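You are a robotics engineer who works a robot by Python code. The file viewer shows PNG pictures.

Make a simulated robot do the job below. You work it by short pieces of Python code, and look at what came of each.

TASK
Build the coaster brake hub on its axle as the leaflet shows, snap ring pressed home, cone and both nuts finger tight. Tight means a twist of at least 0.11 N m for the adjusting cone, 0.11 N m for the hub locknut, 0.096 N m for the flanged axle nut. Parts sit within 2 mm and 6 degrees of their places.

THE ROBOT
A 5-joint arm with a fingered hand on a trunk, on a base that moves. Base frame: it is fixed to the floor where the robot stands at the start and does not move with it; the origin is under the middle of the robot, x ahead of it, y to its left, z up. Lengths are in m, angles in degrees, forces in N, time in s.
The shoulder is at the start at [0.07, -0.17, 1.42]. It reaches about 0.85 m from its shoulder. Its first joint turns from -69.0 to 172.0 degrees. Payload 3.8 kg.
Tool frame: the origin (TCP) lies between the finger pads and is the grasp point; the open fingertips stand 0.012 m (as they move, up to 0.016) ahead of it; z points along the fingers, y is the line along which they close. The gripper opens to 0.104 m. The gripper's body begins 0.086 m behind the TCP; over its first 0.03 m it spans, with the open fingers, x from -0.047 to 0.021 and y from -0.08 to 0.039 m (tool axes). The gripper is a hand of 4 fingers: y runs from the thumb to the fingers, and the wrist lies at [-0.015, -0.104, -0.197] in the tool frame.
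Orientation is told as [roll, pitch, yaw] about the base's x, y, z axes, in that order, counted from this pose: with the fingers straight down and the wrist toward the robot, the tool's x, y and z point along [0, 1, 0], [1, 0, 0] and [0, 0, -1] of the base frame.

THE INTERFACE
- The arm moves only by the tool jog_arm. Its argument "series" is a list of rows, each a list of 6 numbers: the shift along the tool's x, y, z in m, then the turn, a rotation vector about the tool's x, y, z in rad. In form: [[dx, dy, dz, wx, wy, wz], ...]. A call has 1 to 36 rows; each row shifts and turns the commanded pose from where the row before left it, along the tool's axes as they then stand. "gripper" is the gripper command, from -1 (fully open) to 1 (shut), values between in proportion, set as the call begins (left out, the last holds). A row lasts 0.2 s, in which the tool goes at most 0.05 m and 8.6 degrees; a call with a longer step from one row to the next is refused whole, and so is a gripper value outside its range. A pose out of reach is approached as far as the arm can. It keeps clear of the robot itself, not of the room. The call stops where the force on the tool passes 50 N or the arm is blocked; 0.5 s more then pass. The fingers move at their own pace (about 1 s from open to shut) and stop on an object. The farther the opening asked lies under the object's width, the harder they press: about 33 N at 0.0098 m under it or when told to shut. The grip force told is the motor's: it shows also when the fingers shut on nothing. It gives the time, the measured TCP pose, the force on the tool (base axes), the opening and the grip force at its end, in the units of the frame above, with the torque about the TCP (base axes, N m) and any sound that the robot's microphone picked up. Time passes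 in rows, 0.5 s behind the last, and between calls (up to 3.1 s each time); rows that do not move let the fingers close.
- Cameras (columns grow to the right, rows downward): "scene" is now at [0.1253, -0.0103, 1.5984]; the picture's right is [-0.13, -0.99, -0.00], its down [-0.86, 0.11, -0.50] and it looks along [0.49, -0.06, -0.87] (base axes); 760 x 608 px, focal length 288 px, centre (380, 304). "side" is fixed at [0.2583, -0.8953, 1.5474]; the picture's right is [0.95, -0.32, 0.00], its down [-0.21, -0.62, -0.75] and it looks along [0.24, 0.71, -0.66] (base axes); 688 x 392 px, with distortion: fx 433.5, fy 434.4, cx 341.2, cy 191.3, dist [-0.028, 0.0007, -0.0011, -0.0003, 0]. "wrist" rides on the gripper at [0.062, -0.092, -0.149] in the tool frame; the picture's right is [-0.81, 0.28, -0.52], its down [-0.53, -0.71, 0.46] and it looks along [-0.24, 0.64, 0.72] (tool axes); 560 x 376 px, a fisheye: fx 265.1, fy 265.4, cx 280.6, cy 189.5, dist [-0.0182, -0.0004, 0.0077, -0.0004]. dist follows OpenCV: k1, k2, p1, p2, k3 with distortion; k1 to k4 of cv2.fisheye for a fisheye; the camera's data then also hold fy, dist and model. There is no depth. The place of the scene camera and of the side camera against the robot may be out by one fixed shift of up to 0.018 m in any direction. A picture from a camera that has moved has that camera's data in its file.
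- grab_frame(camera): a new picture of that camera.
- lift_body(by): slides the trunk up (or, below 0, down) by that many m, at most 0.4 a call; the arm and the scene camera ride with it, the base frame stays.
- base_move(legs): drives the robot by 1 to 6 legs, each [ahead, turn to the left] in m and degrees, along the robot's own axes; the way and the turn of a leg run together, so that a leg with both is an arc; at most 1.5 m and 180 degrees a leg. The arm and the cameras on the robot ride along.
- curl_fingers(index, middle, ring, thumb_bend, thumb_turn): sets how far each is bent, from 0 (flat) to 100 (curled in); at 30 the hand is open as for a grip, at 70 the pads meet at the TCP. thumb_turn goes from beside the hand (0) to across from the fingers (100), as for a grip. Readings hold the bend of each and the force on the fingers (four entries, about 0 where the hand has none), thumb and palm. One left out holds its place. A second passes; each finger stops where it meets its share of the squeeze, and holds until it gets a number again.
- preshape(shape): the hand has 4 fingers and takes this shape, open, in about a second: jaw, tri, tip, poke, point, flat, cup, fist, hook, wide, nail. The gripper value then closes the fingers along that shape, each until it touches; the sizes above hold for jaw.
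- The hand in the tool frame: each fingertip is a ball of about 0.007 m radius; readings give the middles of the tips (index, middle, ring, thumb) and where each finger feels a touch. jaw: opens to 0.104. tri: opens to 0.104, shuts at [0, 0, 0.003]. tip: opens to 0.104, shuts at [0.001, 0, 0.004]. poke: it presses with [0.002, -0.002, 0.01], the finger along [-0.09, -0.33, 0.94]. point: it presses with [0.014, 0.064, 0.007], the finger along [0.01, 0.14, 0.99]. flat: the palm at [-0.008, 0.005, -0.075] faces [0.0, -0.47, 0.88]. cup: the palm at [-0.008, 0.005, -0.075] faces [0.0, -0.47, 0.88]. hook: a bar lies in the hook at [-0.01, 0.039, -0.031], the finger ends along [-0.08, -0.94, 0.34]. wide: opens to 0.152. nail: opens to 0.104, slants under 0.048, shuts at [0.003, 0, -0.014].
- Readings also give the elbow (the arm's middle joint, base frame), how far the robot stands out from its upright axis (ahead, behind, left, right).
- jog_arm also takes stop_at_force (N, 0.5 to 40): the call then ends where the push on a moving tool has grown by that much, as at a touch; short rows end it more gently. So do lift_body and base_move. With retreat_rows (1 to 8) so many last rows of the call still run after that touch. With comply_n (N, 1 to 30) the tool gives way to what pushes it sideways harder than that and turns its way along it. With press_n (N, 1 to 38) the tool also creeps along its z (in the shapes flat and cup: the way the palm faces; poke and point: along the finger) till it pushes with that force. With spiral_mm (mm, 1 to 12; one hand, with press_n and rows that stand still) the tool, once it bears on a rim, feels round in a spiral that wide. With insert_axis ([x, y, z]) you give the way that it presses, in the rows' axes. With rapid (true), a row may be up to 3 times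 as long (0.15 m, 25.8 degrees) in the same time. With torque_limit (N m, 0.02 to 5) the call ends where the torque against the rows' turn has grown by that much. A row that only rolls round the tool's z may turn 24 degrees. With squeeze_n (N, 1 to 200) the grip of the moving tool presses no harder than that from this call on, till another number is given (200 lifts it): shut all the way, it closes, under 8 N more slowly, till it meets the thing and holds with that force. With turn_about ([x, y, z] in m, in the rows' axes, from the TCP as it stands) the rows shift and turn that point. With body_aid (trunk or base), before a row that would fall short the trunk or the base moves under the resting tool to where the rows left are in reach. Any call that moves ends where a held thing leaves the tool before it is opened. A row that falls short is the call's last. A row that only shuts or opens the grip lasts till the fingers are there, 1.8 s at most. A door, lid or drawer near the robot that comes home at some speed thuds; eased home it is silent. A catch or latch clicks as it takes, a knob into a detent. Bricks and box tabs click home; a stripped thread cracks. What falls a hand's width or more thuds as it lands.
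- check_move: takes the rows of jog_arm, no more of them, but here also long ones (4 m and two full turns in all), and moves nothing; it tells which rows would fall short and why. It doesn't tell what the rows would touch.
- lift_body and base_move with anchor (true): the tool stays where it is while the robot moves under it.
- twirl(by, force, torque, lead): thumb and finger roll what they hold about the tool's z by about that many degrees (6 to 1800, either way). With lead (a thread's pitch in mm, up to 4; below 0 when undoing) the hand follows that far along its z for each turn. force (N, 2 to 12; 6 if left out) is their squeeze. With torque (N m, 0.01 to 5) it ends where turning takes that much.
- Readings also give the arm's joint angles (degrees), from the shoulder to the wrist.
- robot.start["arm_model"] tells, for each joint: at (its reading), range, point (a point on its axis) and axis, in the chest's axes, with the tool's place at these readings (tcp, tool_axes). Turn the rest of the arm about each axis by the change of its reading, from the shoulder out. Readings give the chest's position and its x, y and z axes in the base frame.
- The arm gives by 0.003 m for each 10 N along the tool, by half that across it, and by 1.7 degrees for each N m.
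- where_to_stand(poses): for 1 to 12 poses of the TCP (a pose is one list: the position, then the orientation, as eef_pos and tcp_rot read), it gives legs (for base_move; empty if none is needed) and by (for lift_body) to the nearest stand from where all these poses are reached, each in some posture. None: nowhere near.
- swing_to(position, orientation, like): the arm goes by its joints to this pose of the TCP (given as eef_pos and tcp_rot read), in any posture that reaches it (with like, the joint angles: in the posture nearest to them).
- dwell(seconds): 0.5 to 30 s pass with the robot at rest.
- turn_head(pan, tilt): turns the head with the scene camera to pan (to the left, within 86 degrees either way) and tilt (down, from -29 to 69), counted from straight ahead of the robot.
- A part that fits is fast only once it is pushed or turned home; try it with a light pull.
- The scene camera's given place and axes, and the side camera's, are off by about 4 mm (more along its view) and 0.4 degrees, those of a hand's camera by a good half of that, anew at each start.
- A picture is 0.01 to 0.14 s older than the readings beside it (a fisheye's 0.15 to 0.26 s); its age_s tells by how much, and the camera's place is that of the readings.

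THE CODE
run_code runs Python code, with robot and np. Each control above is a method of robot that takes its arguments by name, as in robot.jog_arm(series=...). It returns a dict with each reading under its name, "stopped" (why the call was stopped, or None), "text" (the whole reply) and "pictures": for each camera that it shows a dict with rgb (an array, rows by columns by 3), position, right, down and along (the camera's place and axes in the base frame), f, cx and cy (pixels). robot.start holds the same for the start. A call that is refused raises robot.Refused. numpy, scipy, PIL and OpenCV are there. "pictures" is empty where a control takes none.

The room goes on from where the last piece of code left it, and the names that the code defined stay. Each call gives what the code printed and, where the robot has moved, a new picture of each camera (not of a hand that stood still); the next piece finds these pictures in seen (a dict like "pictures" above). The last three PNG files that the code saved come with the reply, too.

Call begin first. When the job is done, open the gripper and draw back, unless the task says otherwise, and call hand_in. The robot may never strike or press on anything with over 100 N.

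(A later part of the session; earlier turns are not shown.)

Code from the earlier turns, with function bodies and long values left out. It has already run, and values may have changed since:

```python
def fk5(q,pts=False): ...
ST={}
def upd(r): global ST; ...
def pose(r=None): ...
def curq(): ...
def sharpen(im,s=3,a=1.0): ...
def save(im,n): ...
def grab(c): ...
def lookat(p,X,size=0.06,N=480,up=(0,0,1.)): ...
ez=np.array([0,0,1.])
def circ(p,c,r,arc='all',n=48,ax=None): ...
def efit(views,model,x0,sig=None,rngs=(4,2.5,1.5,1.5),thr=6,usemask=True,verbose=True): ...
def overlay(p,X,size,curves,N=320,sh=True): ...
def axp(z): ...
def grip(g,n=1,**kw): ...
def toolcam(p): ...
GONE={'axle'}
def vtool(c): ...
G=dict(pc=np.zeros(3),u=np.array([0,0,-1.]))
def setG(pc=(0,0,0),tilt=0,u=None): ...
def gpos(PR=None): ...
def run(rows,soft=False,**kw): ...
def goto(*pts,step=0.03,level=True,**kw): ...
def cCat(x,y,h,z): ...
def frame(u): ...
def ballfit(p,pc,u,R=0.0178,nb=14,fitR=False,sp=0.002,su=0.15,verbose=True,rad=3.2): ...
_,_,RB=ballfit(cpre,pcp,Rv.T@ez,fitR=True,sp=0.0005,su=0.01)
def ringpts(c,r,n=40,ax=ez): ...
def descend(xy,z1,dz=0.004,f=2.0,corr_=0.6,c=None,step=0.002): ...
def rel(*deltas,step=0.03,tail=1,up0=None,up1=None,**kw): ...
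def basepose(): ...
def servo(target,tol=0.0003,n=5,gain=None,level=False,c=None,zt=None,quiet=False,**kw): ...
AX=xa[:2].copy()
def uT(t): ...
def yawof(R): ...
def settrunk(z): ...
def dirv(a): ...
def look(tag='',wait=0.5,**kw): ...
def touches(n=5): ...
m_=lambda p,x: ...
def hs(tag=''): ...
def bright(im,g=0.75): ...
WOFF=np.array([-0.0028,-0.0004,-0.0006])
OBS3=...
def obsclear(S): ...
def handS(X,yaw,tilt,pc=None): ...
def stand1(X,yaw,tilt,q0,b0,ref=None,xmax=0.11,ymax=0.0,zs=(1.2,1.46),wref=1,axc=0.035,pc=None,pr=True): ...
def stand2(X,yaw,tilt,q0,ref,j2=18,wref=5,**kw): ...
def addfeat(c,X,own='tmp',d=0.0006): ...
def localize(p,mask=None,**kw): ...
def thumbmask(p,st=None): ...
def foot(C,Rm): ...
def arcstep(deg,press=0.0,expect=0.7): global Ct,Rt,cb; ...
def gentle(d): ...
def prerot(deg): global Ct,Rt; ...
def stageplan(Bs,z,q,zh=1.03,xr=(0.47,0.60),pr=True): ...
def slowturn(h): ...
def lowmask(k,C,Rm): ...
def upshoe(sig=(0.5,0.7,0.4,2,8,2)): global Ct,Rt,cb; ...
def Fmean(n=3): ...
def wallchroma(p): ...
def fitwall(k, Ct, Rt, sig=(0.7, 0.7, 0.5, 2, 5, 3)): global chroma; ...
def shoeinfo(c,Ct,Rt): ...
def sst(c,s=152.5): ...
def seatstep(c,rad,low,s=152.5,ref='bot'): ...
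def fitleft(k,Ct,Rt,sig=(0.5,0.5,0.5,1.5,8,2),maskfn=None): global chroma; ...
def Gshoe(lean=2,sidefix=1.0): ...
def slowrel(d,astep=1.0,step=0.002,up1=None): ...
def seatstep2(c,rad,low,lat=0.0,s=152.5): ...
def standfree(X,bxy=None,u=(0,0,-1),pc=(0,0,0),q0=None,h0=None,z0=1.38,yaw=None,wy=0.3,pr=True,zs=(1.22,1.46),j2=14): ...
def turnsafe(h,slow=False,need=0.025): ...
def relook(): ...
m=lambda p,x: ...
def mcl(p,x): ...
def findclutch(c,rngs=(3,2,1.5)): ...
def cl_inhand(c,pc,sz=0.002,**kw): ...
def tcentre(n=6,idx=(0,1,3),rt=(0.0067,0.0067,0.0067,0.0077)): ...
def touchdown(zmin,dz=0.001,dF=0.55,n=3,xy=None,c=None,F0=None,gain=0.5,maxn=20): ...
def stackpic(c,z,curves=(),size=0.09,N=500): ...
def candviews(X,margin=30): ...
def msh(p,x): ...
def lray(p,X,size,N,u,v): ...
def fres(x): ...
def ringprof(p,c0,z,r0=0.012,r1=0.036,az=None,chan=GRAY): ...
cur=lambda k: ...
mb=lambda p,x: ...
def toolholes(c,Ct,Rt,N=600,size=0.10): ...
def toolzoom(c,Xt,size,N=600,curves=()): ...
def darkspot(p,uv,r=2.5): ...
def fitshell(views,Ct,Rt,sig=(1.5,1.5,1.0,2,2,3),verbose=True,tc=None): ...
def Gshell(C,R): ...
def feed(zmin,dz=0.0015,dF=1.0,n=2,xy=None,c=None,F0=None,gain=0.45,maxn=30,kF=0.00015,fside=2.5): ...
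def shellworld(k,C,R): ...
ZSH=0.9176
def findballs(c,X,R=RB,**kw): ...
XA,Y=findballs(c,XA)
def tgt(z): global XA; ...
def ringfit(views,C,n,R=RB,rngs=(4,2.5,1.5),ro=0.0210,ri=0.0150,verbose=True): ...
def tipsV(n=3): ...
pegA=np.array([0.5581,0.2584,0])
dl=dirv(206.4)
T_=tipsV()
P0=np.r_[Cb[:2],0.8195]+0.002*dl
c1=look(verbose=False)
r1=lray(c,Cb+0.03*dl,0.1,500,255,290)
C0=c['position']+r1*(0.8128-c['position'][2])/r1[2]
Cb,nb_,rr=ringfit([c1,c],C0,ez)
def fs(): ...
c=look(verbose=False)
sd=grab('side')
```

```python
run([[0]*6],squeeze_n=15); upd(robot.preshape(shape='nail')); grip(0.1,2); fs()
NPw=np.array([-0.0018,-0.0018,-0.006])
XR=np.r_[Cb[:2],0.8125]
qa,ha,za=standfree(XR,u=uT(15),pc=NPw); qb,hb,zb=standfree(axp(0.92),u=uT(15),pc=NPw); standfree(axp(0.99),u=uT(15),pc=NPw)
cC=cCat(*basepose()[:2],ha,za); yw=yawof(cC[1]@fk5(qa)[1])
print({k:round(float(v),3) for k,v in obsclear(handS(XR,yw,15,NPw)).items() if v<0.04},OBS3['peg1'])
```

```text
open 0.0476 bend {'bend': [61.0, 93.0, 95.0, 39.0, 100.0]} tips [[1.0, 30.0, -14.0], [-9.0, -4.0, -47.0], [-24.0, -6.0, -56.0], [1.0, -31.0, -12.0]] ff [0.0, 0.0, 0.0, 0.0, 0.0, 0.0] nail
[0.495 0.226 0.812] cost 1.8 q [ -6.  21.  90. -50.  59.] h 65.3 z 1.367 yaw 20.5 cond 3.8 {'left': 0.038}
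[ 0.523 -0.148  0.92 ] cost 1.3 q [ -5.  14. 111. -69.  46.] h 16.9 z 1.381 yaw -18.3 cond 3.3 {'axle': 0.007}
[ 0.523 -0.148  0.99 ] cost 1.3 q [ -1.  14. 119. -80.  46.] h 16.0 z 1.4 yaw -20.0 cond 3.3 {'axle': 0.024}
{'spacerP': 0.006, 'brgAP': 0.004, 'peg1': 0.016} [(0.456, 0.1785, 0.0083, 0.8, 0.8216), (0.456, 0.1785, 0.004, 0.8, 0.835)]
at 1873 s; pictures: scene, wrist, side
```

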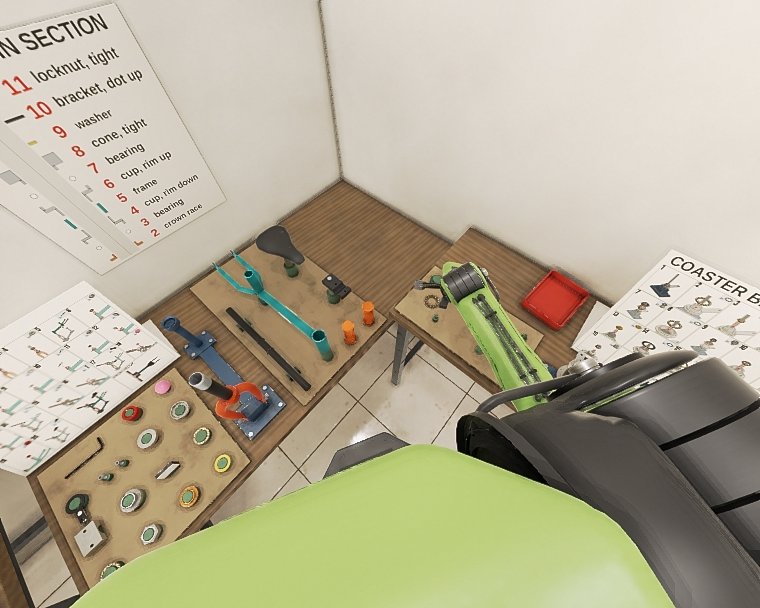

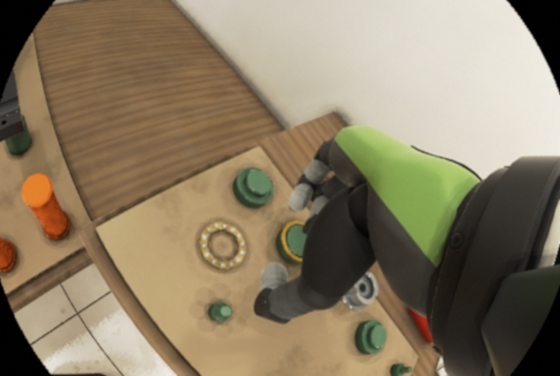

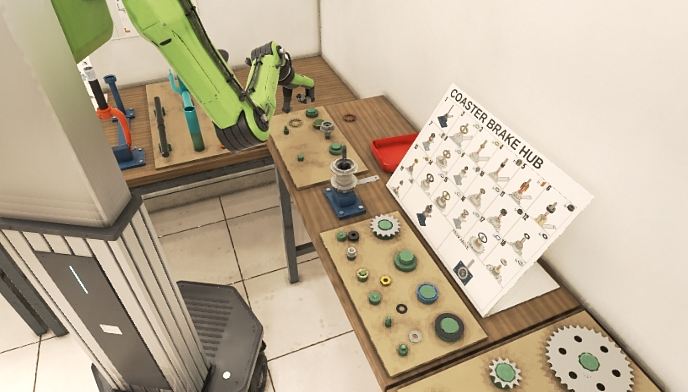

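```python
setG(NPw,15); grip(0.16,2,squeeze_n=15); fs()
p,um=gpos(); rel(XR+[0,0,0.04]-WOFF-p,step=0.01)
c=look(); yw=yawof(vtool(c)[1]); print(yw,curq())
XR[2]=0.8125
def tgtR(z):
    def f(c):
        global XR
        Y,_=findballs(c,np.r_[XR[:2],0.8137]); XR=np.r_[Y[:2],0.8125]; return np.r_[XR[:2]-0.0012*dirv(yw)[:2],z]
    return f
c=servo(tgtR(0.826),tol=0.0006,n=3,c=c,stop_at_force=2)
c=servo(tgtR(0.8185),tol=0.0005,n=3,c=c,stop_at_force=2)
print(ST['finger forces'])
Pv,Rv=vtool(c); nl=[Pv+Rv@np.array([x_,NPw[1]+s_*0.0245,NPw[2]]) for s_ in(-1,1) for x_ in np.linspace(-0.0058,0.0022,5)]
save(bright(overlay(c,XR+[0,0,0.005],0.12,[ringpts(XR,0.0212),np.array(nl)],700)),'a.png')
```

```text
open 0.0435 bend {'bend': [63.0, 93.0, 95.0, 41.0, 100.0]} tips [[1.0, 28.0, -13.0], [-9.0, -4.0, -47.0], [-25.0, -7.0, -54.0], [1.0, -29.0, -15.0]] ff [0.0, 0.1, 0.0, 0.0, 0.0, 0.0] nail
 loc failed
18.22267670913105 [ -6.   22.2 100.  -59.7  60.3]
  servo 0: err mm [  0.21  -1.4  -26.72] tilt deg [-0.13 -0.25] n 2 F [-0.6, 0.6, -0.3] ('target', array([494.2, 226.2, 826. ]))
  servo 1: err mm [ 1.09 -0.67 -1.89] tilt deg [ 0.09 -0.3 ] n 2 F [0.3, -0.1, -0.7] ('target', array([496., 227., 826.]))
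  servo 2: err mm [ 0.61 -0.33 -1.62] tilt deg [ 0.06 -0.29] n 2 F [-0.6, 0.2, 0.3] ('target', array([495.9, 227. , 826. ]))
  servo 3: err mm [-0.02 -0.36 -0.04] tilt deg [ 0.06 -0.38] n 2 F [-0.3, -0.1, -0.1] ('target', array([495.3, 226.8, 826. ]))
  servo 0: err mm [-0.02 -0.36 -7.54] tilt deg [ 0.06 -0.38] n 2 F [-0.3, -0.1, -0.1] ('target', array([495.3, 226.8, 818.5]))
  servo 1: err mm [-0.25 -0.26 -0.42] tilt deg [ 0.03 -0.35] n 3 F [0.9, -0.7, -0.5] ('target', array([494.6, 226. , 818.5]))
[0.0, 0.0, 0.1, 0.0, 0.1, 0.1]
at 1882 s; pictures: scene, wrist, side, a.png
```

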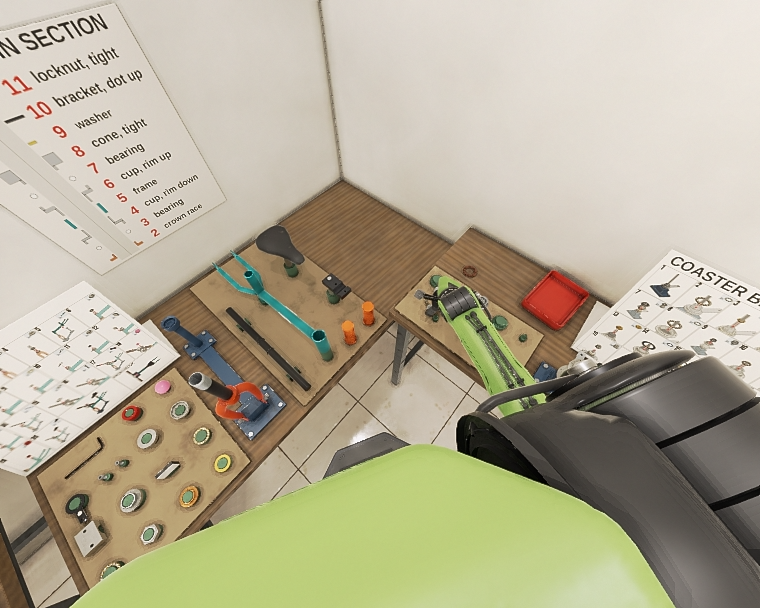

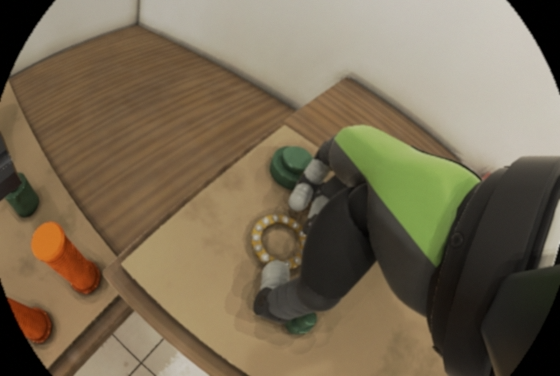

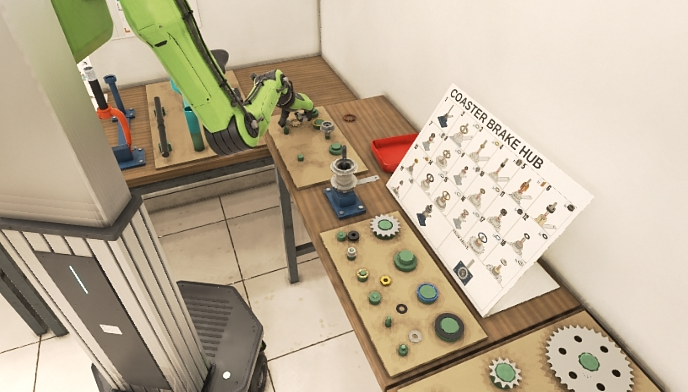

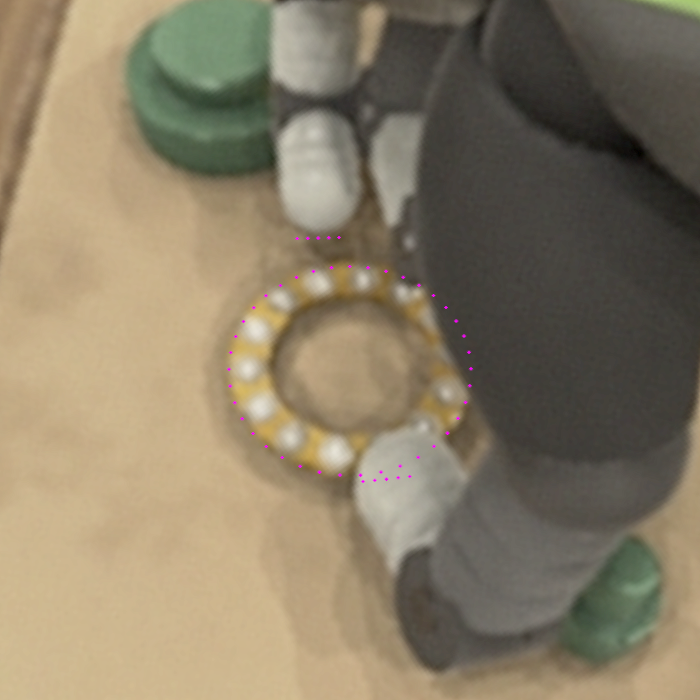

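```python
rel([0,0,-0.005],step=0.002,stop_at_force=2)
run([[0]*6]*6,press_n=3); c=look(verbose=False); print(gpos(vtool(c))[0],ST['ft_force'],ST['touch']); fs()
Pv,Rv=vtool(c); pc,u,_=ballfit(c,Rv.T@(XR+[0,0,0.0012]-Pv),Rv.T@ez,R=RB,su=0.02)
save(bright(overlay(c,XR+[0,0,0.005],0.10,[ringpts(XR,0.0212)],600)),'a.png')
```

```text
[0.4955 0.2276 0.8097] [0.4, -0.4, 3.8] [[0.0029, 0.0517, -0.0182], None, None, [-0.0026, -0.0239, -0.0069]]
open 0.0442 bend {'bend': [63.0, 93.0, 95.0, 40.0, 100.0]} tips [[1.0, 28.0, -15.0], [-9.0, -4.0, -47.0], [-25.0, -7.0, -54.0], [1.0, -29.0, -15.0]] ff [0.4, 0.0, 0.0, 0.0, 3.6, 0.1] nail
  balls 9 pc [-2.79 -0.35 -7.98] u [ 0.263  0.03  -0.964] tilt 15.2 1.7 R 18.28 res 0.14
at 1885 s; pictures: scene, wrist, side, a.png
```

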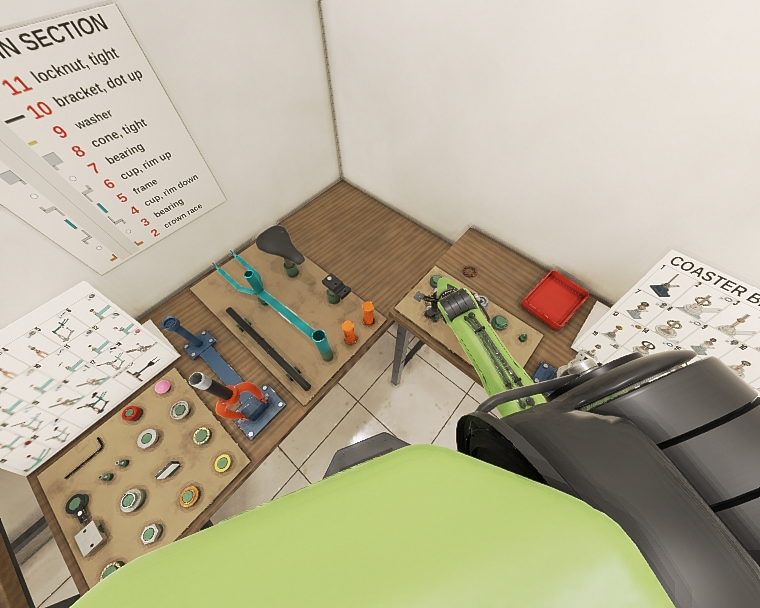

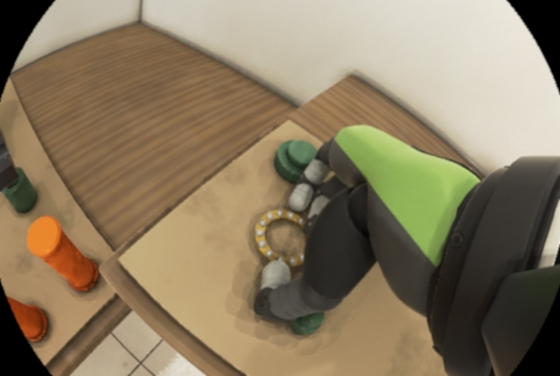

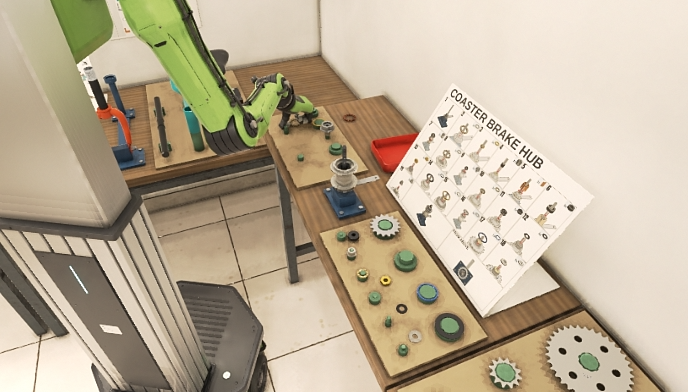

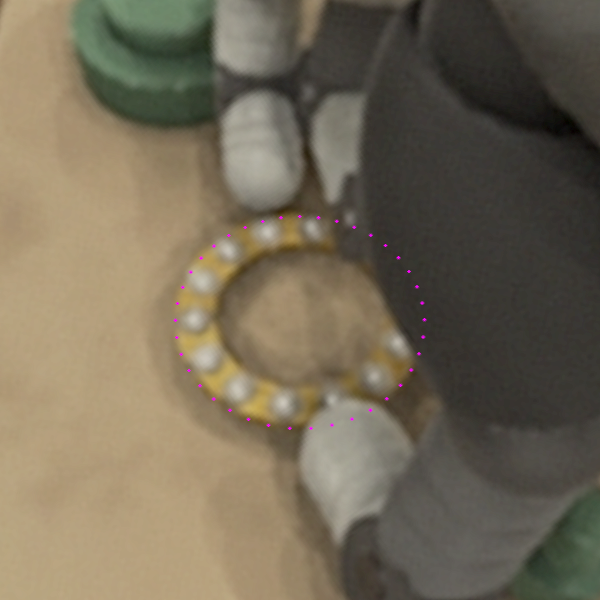

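```python
xh_=Rv[:,0].copy(); xh_[2]=0; xh_/=np.linalg.norm(xh_)
rel([0,0,0.002],-0.0012*xh_-0.0008*dirv(yw),step=0.002)
run([[0]*6]*6,press_n=3); c=look(verbose=False); print(gpos(vtool(c))[0],ST['ft_force'],ST['touch']); fs()
pc,u,_=ballfit(c,pc,u,R=RB,su=0.02)
run([[0]*6]*10,gripper=0.6,squeeze_n=5,press_n=2.5); hs(); print(ST['ft_force'])
ca=look(verbose=False); pc,u,_=ballfit(ca,pc,u,R=RB,su=0.1)
rel([0,0,0.004],step=0.002); hs(); print(touches(2))
cb=look(verbose=False); pc,u,_=ballfit(cb,pc,u,R=RB,su=0.1)
save(np.hstack([toolzoom(k,pc,0.08,500) for k in (ca,cb)]),'a.png')
```

```text
[0.4941 0.2268 0.81  ] [0.1, 0.3, 3.4] [None, None, None, [-0.0023, -0.024, -0.0067]]
open 0.0437 bend {'bend': [62.0, 93.0, 95.0, 40.0, 100.0]} tips [[1.0, 29.0, -14.0], [-9.0, -4.0, -47.0], [-25.0, -7.0, -54.0], [2.0, -30.0, -14.0]] ff [0.1, 0.1, 0.0, 0.0, 3.0, 0.0] nail
  balls 9 pc [-2.5   0.68 -8.25] u [ 0.258  0.036 -0.965] tilt 15.0 2.1 R 18.28 res 0.14
 open 0.0369 ff 5.4 5.4 touch [[0.8, 20.9, -11.6], [0.4, -20.9, -10.4]] q [ -5.  20.  90. -50.  57.]
[0.2, 0.5, 2.7]
  balls 9 pc [-2.47  0.6  -6.77] u [ 0.269  0.028 -0.963] tilt 15.6 1.6 R 18.28 res 0.12
 open 0.0363 ff 2.5 2.6 touch [[-0.5, 20.5, -7.3], [-1.2, -20.4, -8.8]] q [ -5.  21.  91. -51.  58.]
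(array([-0.7, 21. , -7.8]), array([ -0.8, -20. ,  -8.8]), array([-0.2,  0.2,  0.3]))
  balls 9 pc [-2.91  1.07 -5.03] u [ 0.251  0.047 -0.967] tilt 14.6 2.7 R 18.28 res 0.11
at 1893 s; pictures: scene, wrist, side, a.png
```

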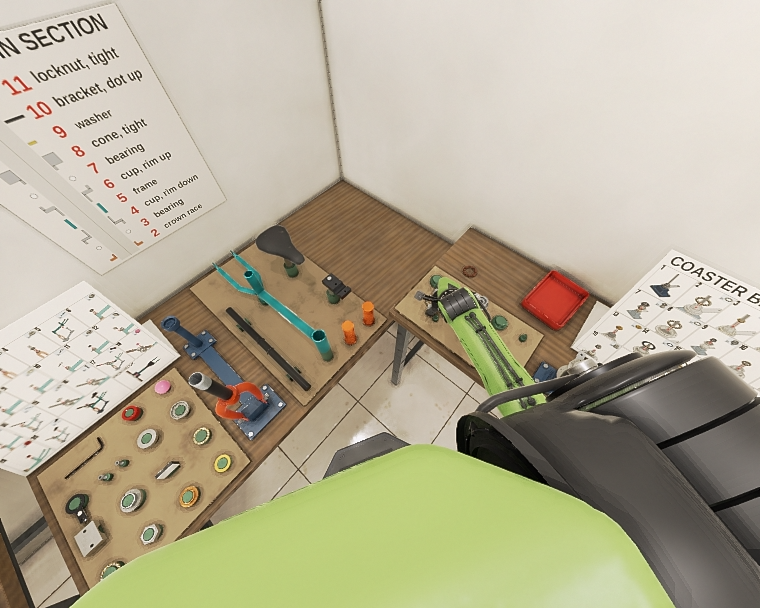

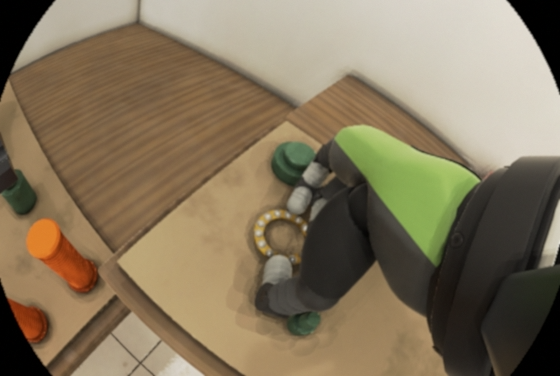

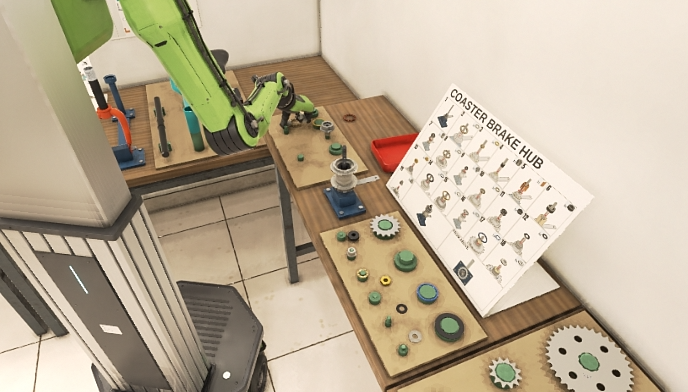

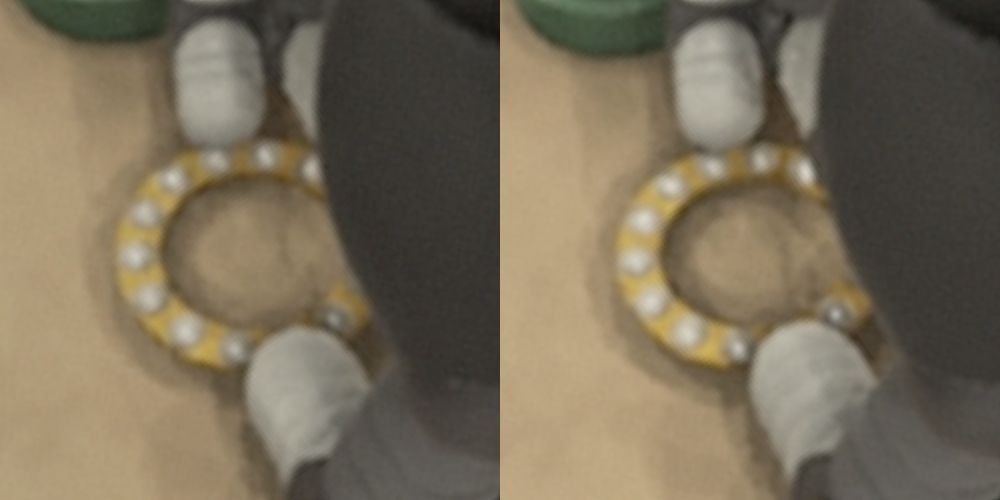

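```python
rel([0,0,0.004],step=0.002); hs(); print(touches(3))
cb=look(verbose=False); pc,u,_=ballfit(cb,pc,u,R=RB,su=0.1)
rel([-0.01,0,0],[0.01,0,0],[0,0.01,0],[0,-0.01,0],[0,0,0.01],[0,0,-0.01],step=0.01); hs(); print(touches(3))
cc=look(verbose=False); pc,u,_=ballfit(cc,pc,u,R=RB,su=0.1)
sd=grab('side')
save(np.hstack([toolzoom(k,pc,0.08,450) for k in (cb,cc)]+[bright(sharpen(lookat(sd,XR,0.14,450),2))]),'a.png')
```

```text
open 0.0363 ff 2.5 2.6 touch [[-1.4, 21.0, -7.8], [-0.5, -20.2, -8.7]] q [ -6.  21.  92. -52.  58.]
(array([-0.6, 20.8, -7.9]), array([ -0.9, -20.1,  -8.8]), array([-0.1, -0.1,  0.2]))
  balls 9 pc [-2.64  1.84 -3.39] u [ 0.276  0.048 -0.96 ] tilt 16.1 2.8 R 18.28 res 0.09
 open 0.0359 ff 2.2 2.1 touch [[1.0, 20.5, -8.1], [0.1, -21.5, -8.4]] q [ -5.  21.  92. -52.  58.]
(array([ 0.8, 21. , -8.2]), array([  0.1, -21.5,  -7.7]), array([-0. , -0. ,  0.1]))
  balls 9 pc [-2.83  2.14 -2.91] u [ 0.275  0.041 -0.961] tilt 16.0 2.3 R 18.28 res 0.1
at 1900 s; pictures: scene, wrist, side, a.png
```

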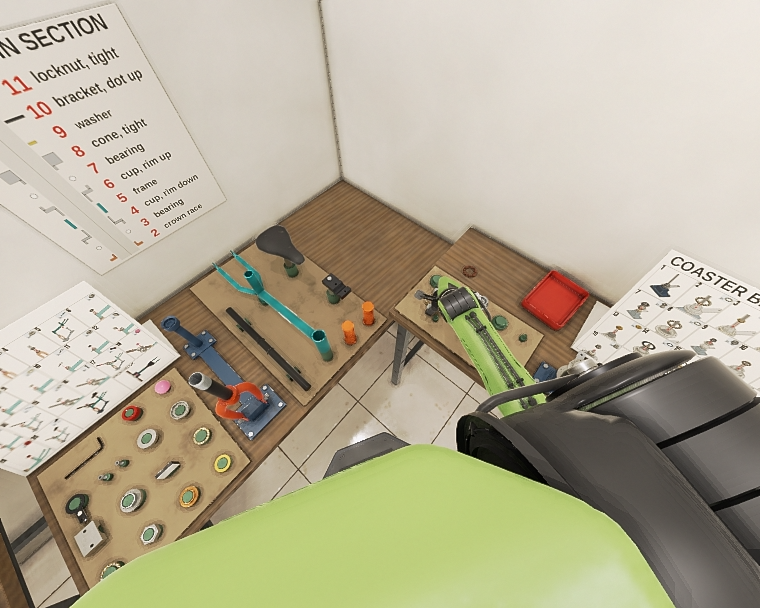

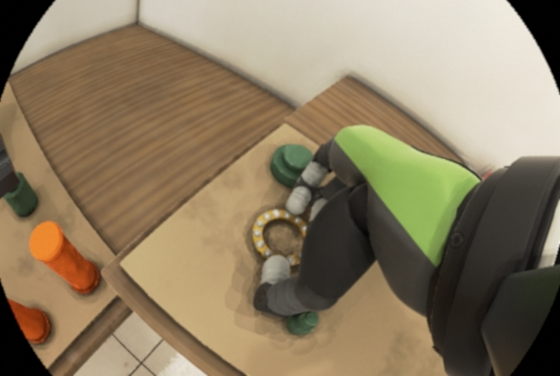

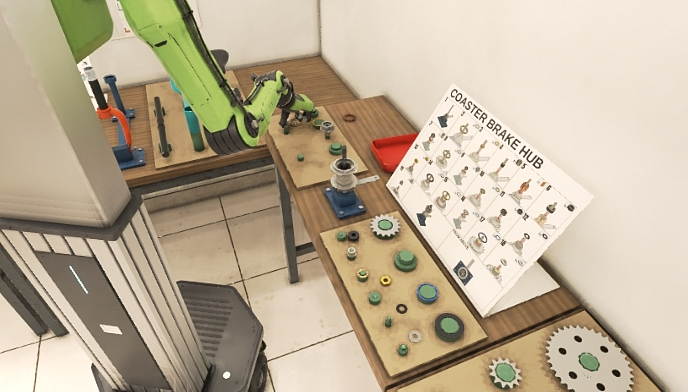

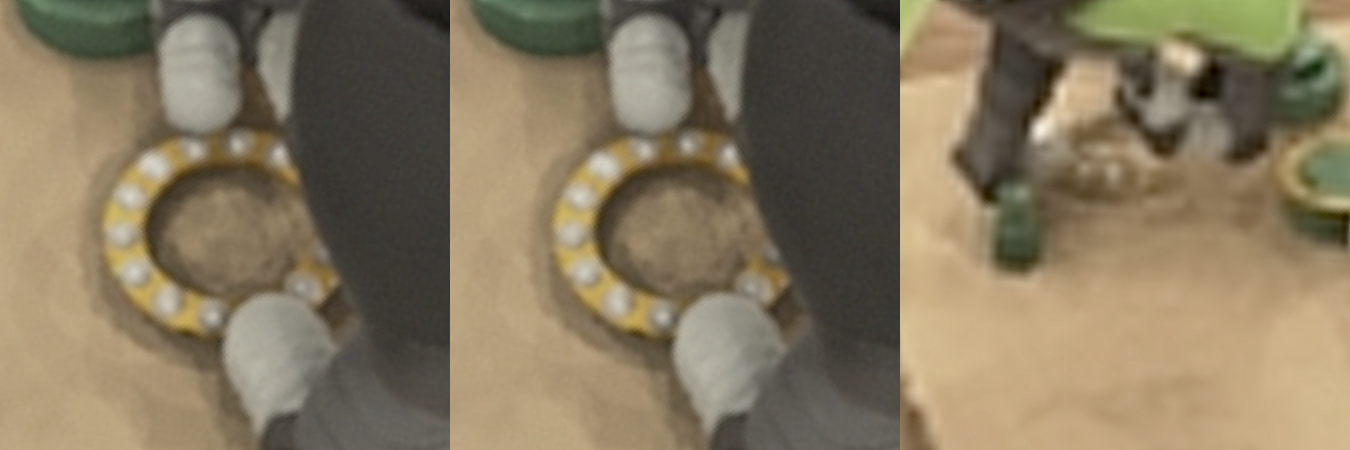

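```python
GONE.add('brgA')
def ring_inhand(c,pc,u,ro,ri,chans,y=None,sz=0.002,su=0.1,rngs=(2.5,1.5,1.2),verbose=True,N=450,size=0.07,sr=0.00015,thr=3):
    """flat ring in the hand; the touch gives its place along y"""
    tc=toolcam(c); tc['mask']=thumbmask(c); pc=np.array(pc,float); u=np.array(u,float); e1,e2=frame(u)
    if y is not None: d=pc-tc['position']; pc=tc['position']+d*(y-tc['position'][1])/d[1]
    def PU(x): uu=u+x[3]*100*e1+x[4]*100*e2; return pc+x[:3],uu/np.linalg.norm(uu)
    m=lambda p,x:[(circ(p,PU(x)[0],r+x[5+i],'all',48,PU(x)[1]),ch) for i,(r,ch) in enumerate(zip((ro,ri),chans)) if r]
    x=efit([tc],m,np.zeros(7),sig=[0.002,0.002 if y is None else 0.0001,sz,su/100,su/100,sr,sr],rngs=rngs,thr=thr,verbose=False); cc,uu=PU(x)
    if verbose: print('  ring pc',np.round(cc*1000,2),'u',np.round(uu,3),'dr',np.round(x[5:]*1000,2))
    return cc,uu,toolzoom(c,cc,size,N,[cv[0] for cv,ch in m(tc,x)])
CHB=(np.array([-0.5,-0.5,1.]),np.array([0.5,0.5,-1.]))
pc,u,im0=ring_inhand(cc,(0,-0.002,-0.0085),uT(15),0.0212,0.0142,CHB,y=-0.0020)
rel([0,0,0.06],step=0.01); settrunk(1.47); hs()
setG(pc,u=u); goto((0.49,0.22,1.03),step=0.01); hs()
turnsafe(17.5,slow=True); hs()
c=relook(); t_=touches(4); print(t_); yc=(t_[0][1]+t_[1][1])/2000-0.00185
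pc,u,im1=ring_inhand(c,pc,u,0.0212,0.0142,CHB,y=yc); print(gpos(vtool(c)))
save(np.hstack([im0,im1]),'a.png')
```

```text
ring pc [-0.71 -1.99 -8.29] u [ 0.258  0.035 -0.965] dr [ 0.14 -0.34]
 open 0.0359 ff 2.2 2.3 touch [[0.7, 20.8, -8.4], [0.2, -21.6, -8.1]] q [ -6.  24. 104. -65.  63.]
 open 0.0359 ff 2.1 2.2 touch [[1.2, 20.2, -6.8], [-0.9, -20.6, -7.5]] q [ -7.  26. 114. -72.  64.]
turn clear 0.057
 open 0.0359 ff 2.1 2.2 touch [[0.8, 21.7, -8.2], [-0.1, -20.7, -8.4]] q [ -7.  26. 114. -72.  64.]
 loc n=141+0 med=0.50 w=[-0.2  0.1 -0.1  1.  -1.8  0.4] sdTCP=[0.16 0.14 0.12]
(array([ 0.8, 21.2, -8. ]), array([ -0.4, -21. ,  -7.9]), array([0.1, 0. , 0.3]))
  ring pc [-0.93 -1.74 -7.38] u [ 0.224  0.023 -0.974] dr [-0.03 -0.13]
(array([ 0.5366, -0.2201,  1.0326]), array([-0.001 ,  0.0014,  1.    ]))
at 1915 s; pictures: scene, wrist, side, a.png
```

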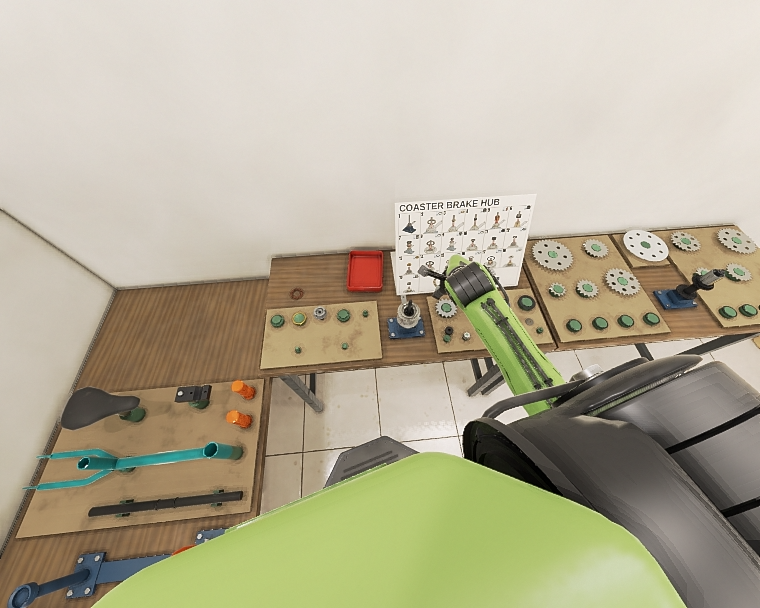

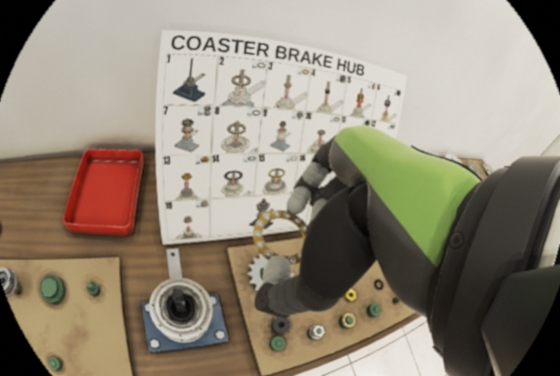

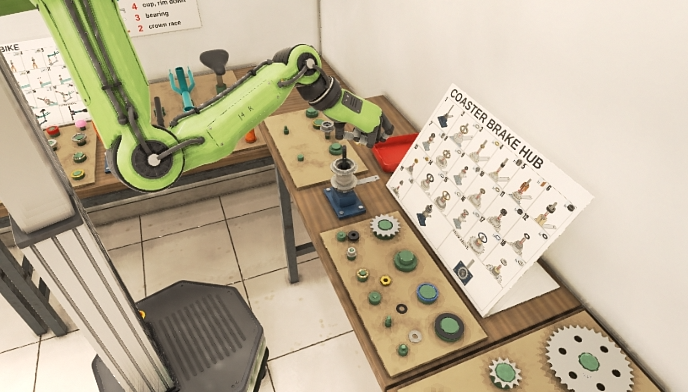

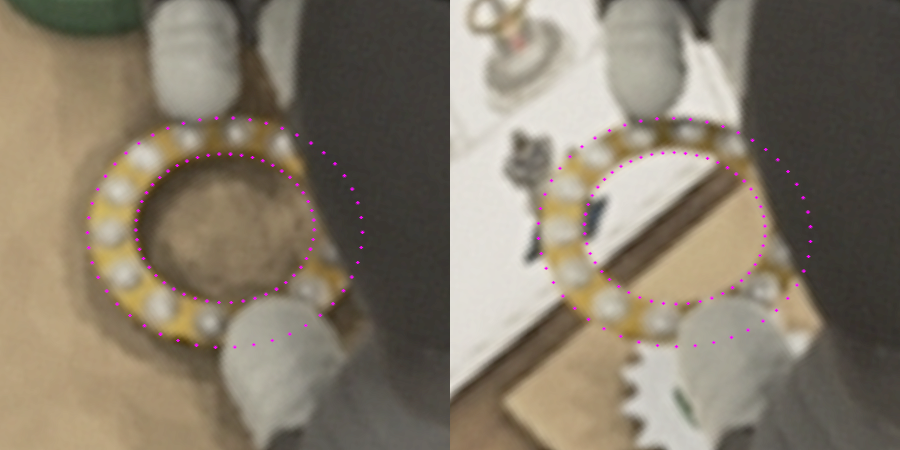

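```python
setG((-0.0009,-0.0018,-0.0078),u=(0.24,0.028,-0.97))
goto(axp(1.03)-WOFF,step=0.01); settrunk(1.42); hs()
c=servo(axp(0.975),tol=0.0007,n=2,level=True,step=0.005)
c=descend(AX,0.926,dz=0.012,f=1.5,c=c,step=0.003)
t_=touches(4); print(t_); yc=(t_[0][1]+t_[1][1])/2000-0.00185
pcb,ub,_=ballfit(c,G['pc']+0.0012*G['u'],G['u'],R=RB,su=0.1,sp=0.0007)
pc,u,im1=ring_inhand(c,G['pc'],G['u'],0.0212,0.0142,CHB,y=-0.0018)
sd=grab('side')
save(np.hstack([im1,bright(overlay(c,axp(0.92),0.08,[ringpts(axp(ZSH),0.0212),ringpts(axp(ZSH),0.025)],450)),bright(sharpen(lookat(sd,axp(0.92),0.12,450),2))]),'a.png')
```

```text
open 0.0359 ff 2.1 2.1 touch [[1.0, 20.7, -7.8], [-0.7, -21.4, -7.9]] q [ -5.  16. 115. -72.  46.]
  servo 0: err mm [-1.45 -0.87 -7.83] tilt deg [-0.31 -0.11] n 117 F [0.4, 0.2, -0.6] 
  servo 1: err mm [-0.05 -0.4  -0.93] tilt deg [-0.27 -0.28] n 117 F [0.1, 0.5, -0.4] 
  z 963.6 xy err [ 0.04 -0.08] F [0.5, -0.6, 0.7] ff [2.2, 0.1, 0.1, 0.0, 2.0, 0.0] open 0.0359
  z 951.5 xy err [0.18 0.15] F [-0.6, -1.3, 0.4] ff [2.2, 0.0, 0.0, 0.0, 1.9, 0.0] open 0.0358
  z 939.6 xy err [ 0.75 -0.4 ] F [-0.4, -0.7, -0.9] ff [2.0, 0.0, 0.1, 0.1, 2.0, 0.0] open 0.0358
  z 928.1 xy err [-0.34  0.03] F [-0.2, -0.1, 0.1] ff [2.0, 0.0, 0.0, 0.0, 2.1, 0.0] open 0.0358
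  z 925.9 xy err [-0.52 -0.74] F [0.3, 0.4, -0.8] ff [2.1, 0.1, 0.0, 0.0, 2.1, 0.0] open 0.0358
(array([ 1.9, 21. , -8.2]), array([ -0.2, -21.4,  -7.1]), array([-0.3, -0. , -0. ]))
  balls 9 pc [-0.39 -1.65 -8.63] u [ 0.292  0.043 -0.955] tilt 17.0 2.4 R 18.28 res 0.12
  ring pc [-0.76 -1.78 -7.26] u [ 0.241  0.018 -0.97 ] dr [ 0.05 -0.38]
at 1930 s; pictures: scene, wrist, side, a.png
```

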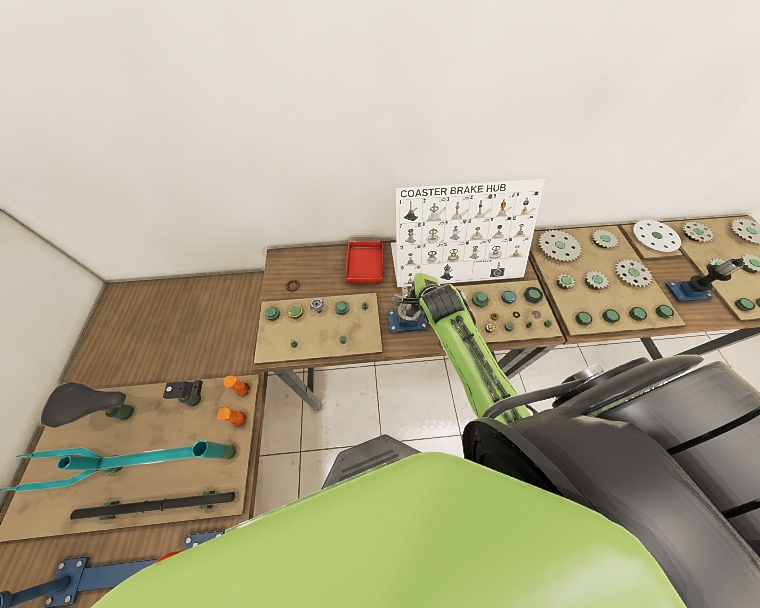

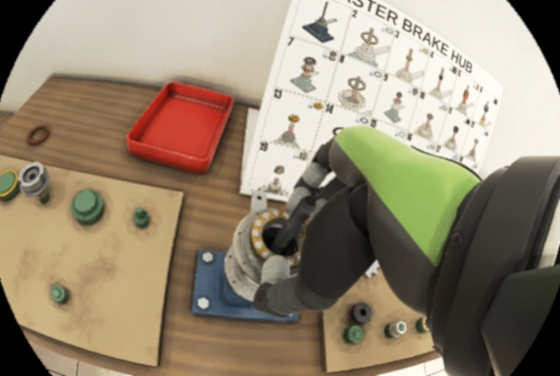

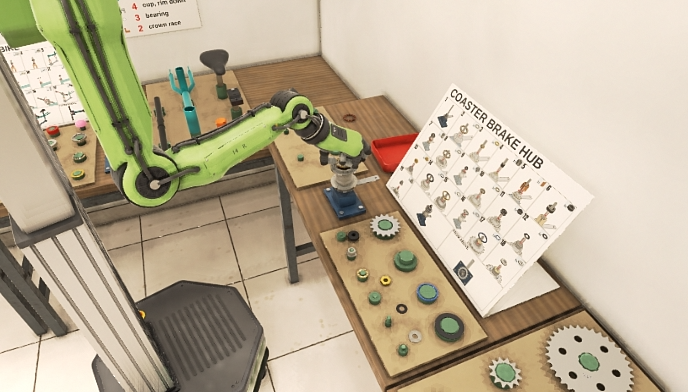

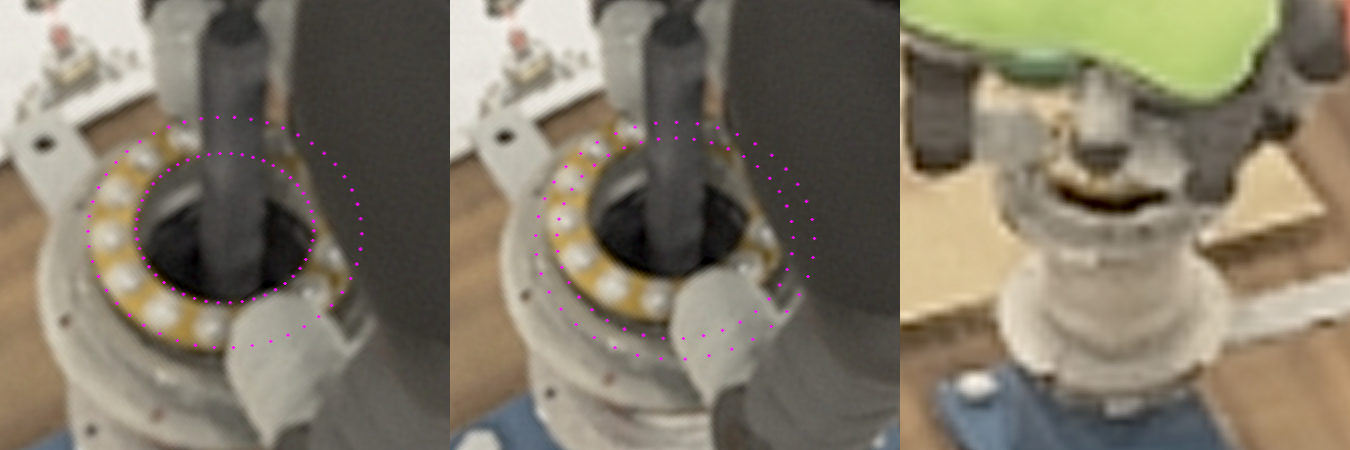

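```python
setG((-0.0008,-0.0018,-0.0075),u=(0.25,0.028,-0.97))
c=servo(axp(0.922),tol=0.0003,n=4,c=c,level=True,zt=0.0008,stop_at_force=1.5,soft=True)
c=touchdown(0.9155,dz=0.0009,dF=0.5,n=2,c=c)
hs()
pc,u,im1=ring_inhand(c,G['pc'],G['u'],0.0212,0.0142,CHB,y=-0.0018)
save(np.hstack([im1,bright(overlay(c,axp(0.92),0.08,[ringpts(axp(ZSH),0.0212),ringpts(axp(ZSH),0.025)],450))]),'a.png')
```

```text
servo 0: err mm [-0.57 -0.9  -3.65] tilt deg [0.02 0.38] n 116 F [0.1, -0.4, -0.3] 
STOPPED stopped in row 2: the force on the tool changed by as much as was asked; the commanded pos None
  servo 1: err mm [ 0.19  0.26 -0.22] tilt deg [0.01 0.08] n 118 F [0.1, 0.3, 0.5] 
  servo 2: err mm [-0.58 -0.65 -0.14] tilt deg [0.01 0.05] n 114 F [0.1, -0.3, -0.7] 
  servo 3: err mm [-0.49  0.38 -0.19] tilt deg [-0.02  0.16] n 117 F [1.5, 1.0, 0.5] 
  servo 4: err mm [ 0.41  0.61 -0.13] tilt deg [0.   0.11] n 118 F [-0.5, 0.7, 0.5] 
F0 [-0.23  0.06  0.02]
  z 921.45 xy err [ 0.79 -0.72] dF [ 0.54 -0.53  1.83] ff [3.2, 0.0, 0.0, 0.0, 5.1, 0.1] 0.0361
 open 0.0361 ff 3.2 5.1 touch [[1.4, 22.6, -7.6], [-0.1, -21.6, -8.2]] q [ -7.  14. 105. -59.  44.]
  ring pc [-0.43 -1.77 -8.3 ] u [ 0.212  0.022 -0.977] dr [-0.03 -0.36]
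at 1940 s; pictures: scene, wrist, side, a.png
```

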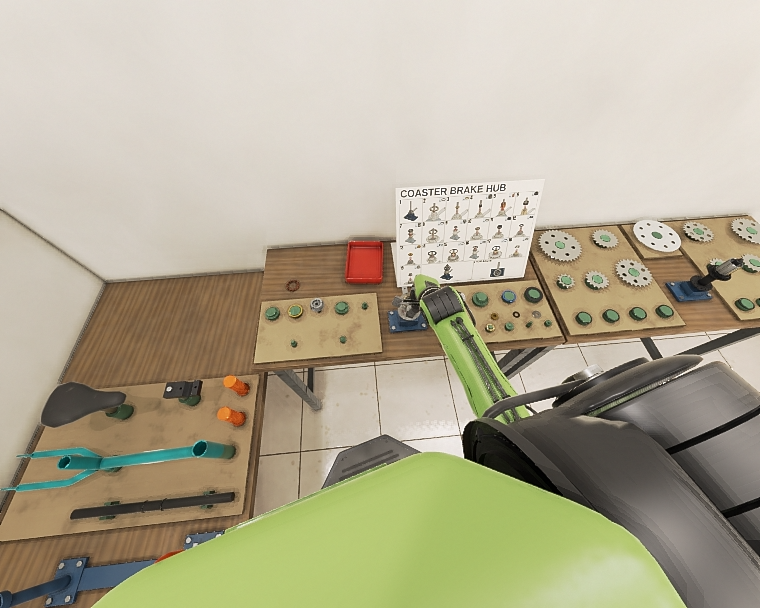

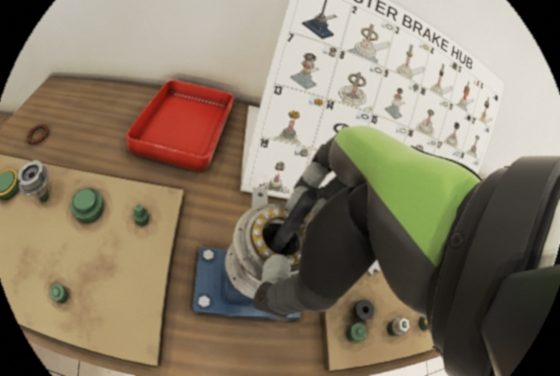

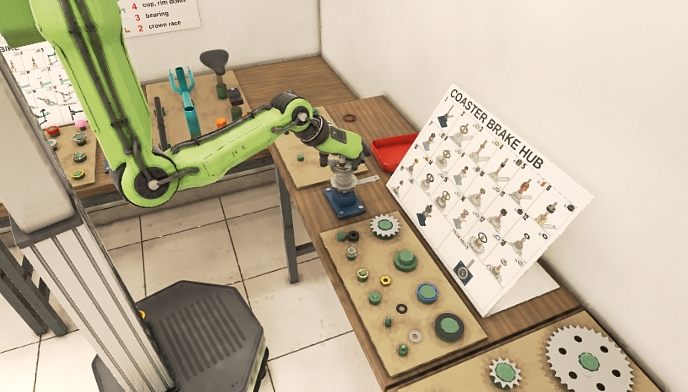

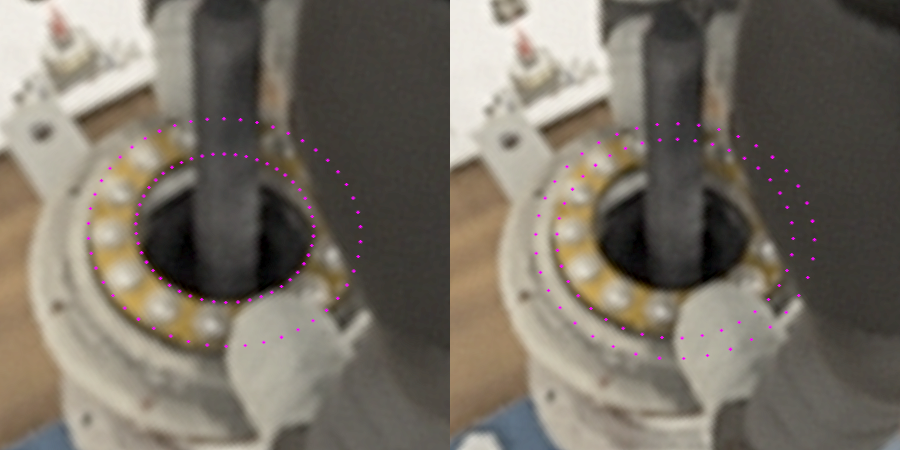

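```python
def centre(z,tol=0.00025,n=8,c=None,xy=None,zt=0.0006):
    xy=AX if xy is None else np.array(xy)
    for i in range(n+1):
        c=c if (i==0 and c is not None) else look(verbose=False); p,up=gpos(vtool(c)); e=np.r_[xy,z]-p
        if (np.hypot(*e[:2])<tol and abs(e[2])<zt) or i==n: break
        d=e*0.6
        if abs(e[2])<zt*0.7: d[2]=0
        rel(d)
    print('  centred in',i,'err',np.round(e*1000,2),'tilt',np.round(np.degrees(up[:2]),2),'F',ST['ft_force'],'ff',ST['finger forces'][0],ST['finger forces'][4]); return c
rel([0,0,0.0012]); c=look(verbose=False); pc,u,im1=ring_inhand(c,G['pc'],G['u'],0.0212,0.0142,CHB,y=-0.0018); G['pc']=(G['pc']+pc)/2
c=centre(0.9225,c=c)
F0=Fmean(4)
for k in range(4):
    rel([0,0,-0.0009]); F=Fmean(2); c=look(wait=0,verbose=False); p=gpos(vtool(c))[0]; print(np.round((p-axp(0))*1000,2),np.round(F-F0,2),ST['finger forces'],ST['touch'])
    if F[2]-F0[2]>0.6: break
pc,u,im1=ring_inhand(c,G['pc'],G['u'],0.0212,0.0142,CHB,y=-0.0018)
save(np.hstack([im1,bright(overlay(c,axp(0.92),0.08,[ringpts(axp(ZSH),0.0212),ringpts(axp(ZSH),0.025)],450))]),'a.png')
```

```text
ring pc [-0.37 -1.78 -8.14] u [ 0.226  0.031 -0.974] dr [ 0.04 -0.36]
  centred in 1 err [-0.04  0.23  0.03] tilt [-0.02  0.11] F [0.6, 0.2, 0.0] ff 2.6 2.5
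[ -0.06  -0.06 921.98] [-0.13 -0.75  1.67] [3.2, 0.0, 0.1, 0.0, 4.9, 0.0] [[0.0021, 0.0224, -0.0076], None, None, [-0.0002, -0.0213, -0.0075]]
  ring pc [-0.31 -1.77 -8.22] u [ 0.198  0.03  -0.98 ] dr [-0.04 -0.39]
at 1945 s; pictures: scene, wrist, side, a.png
```

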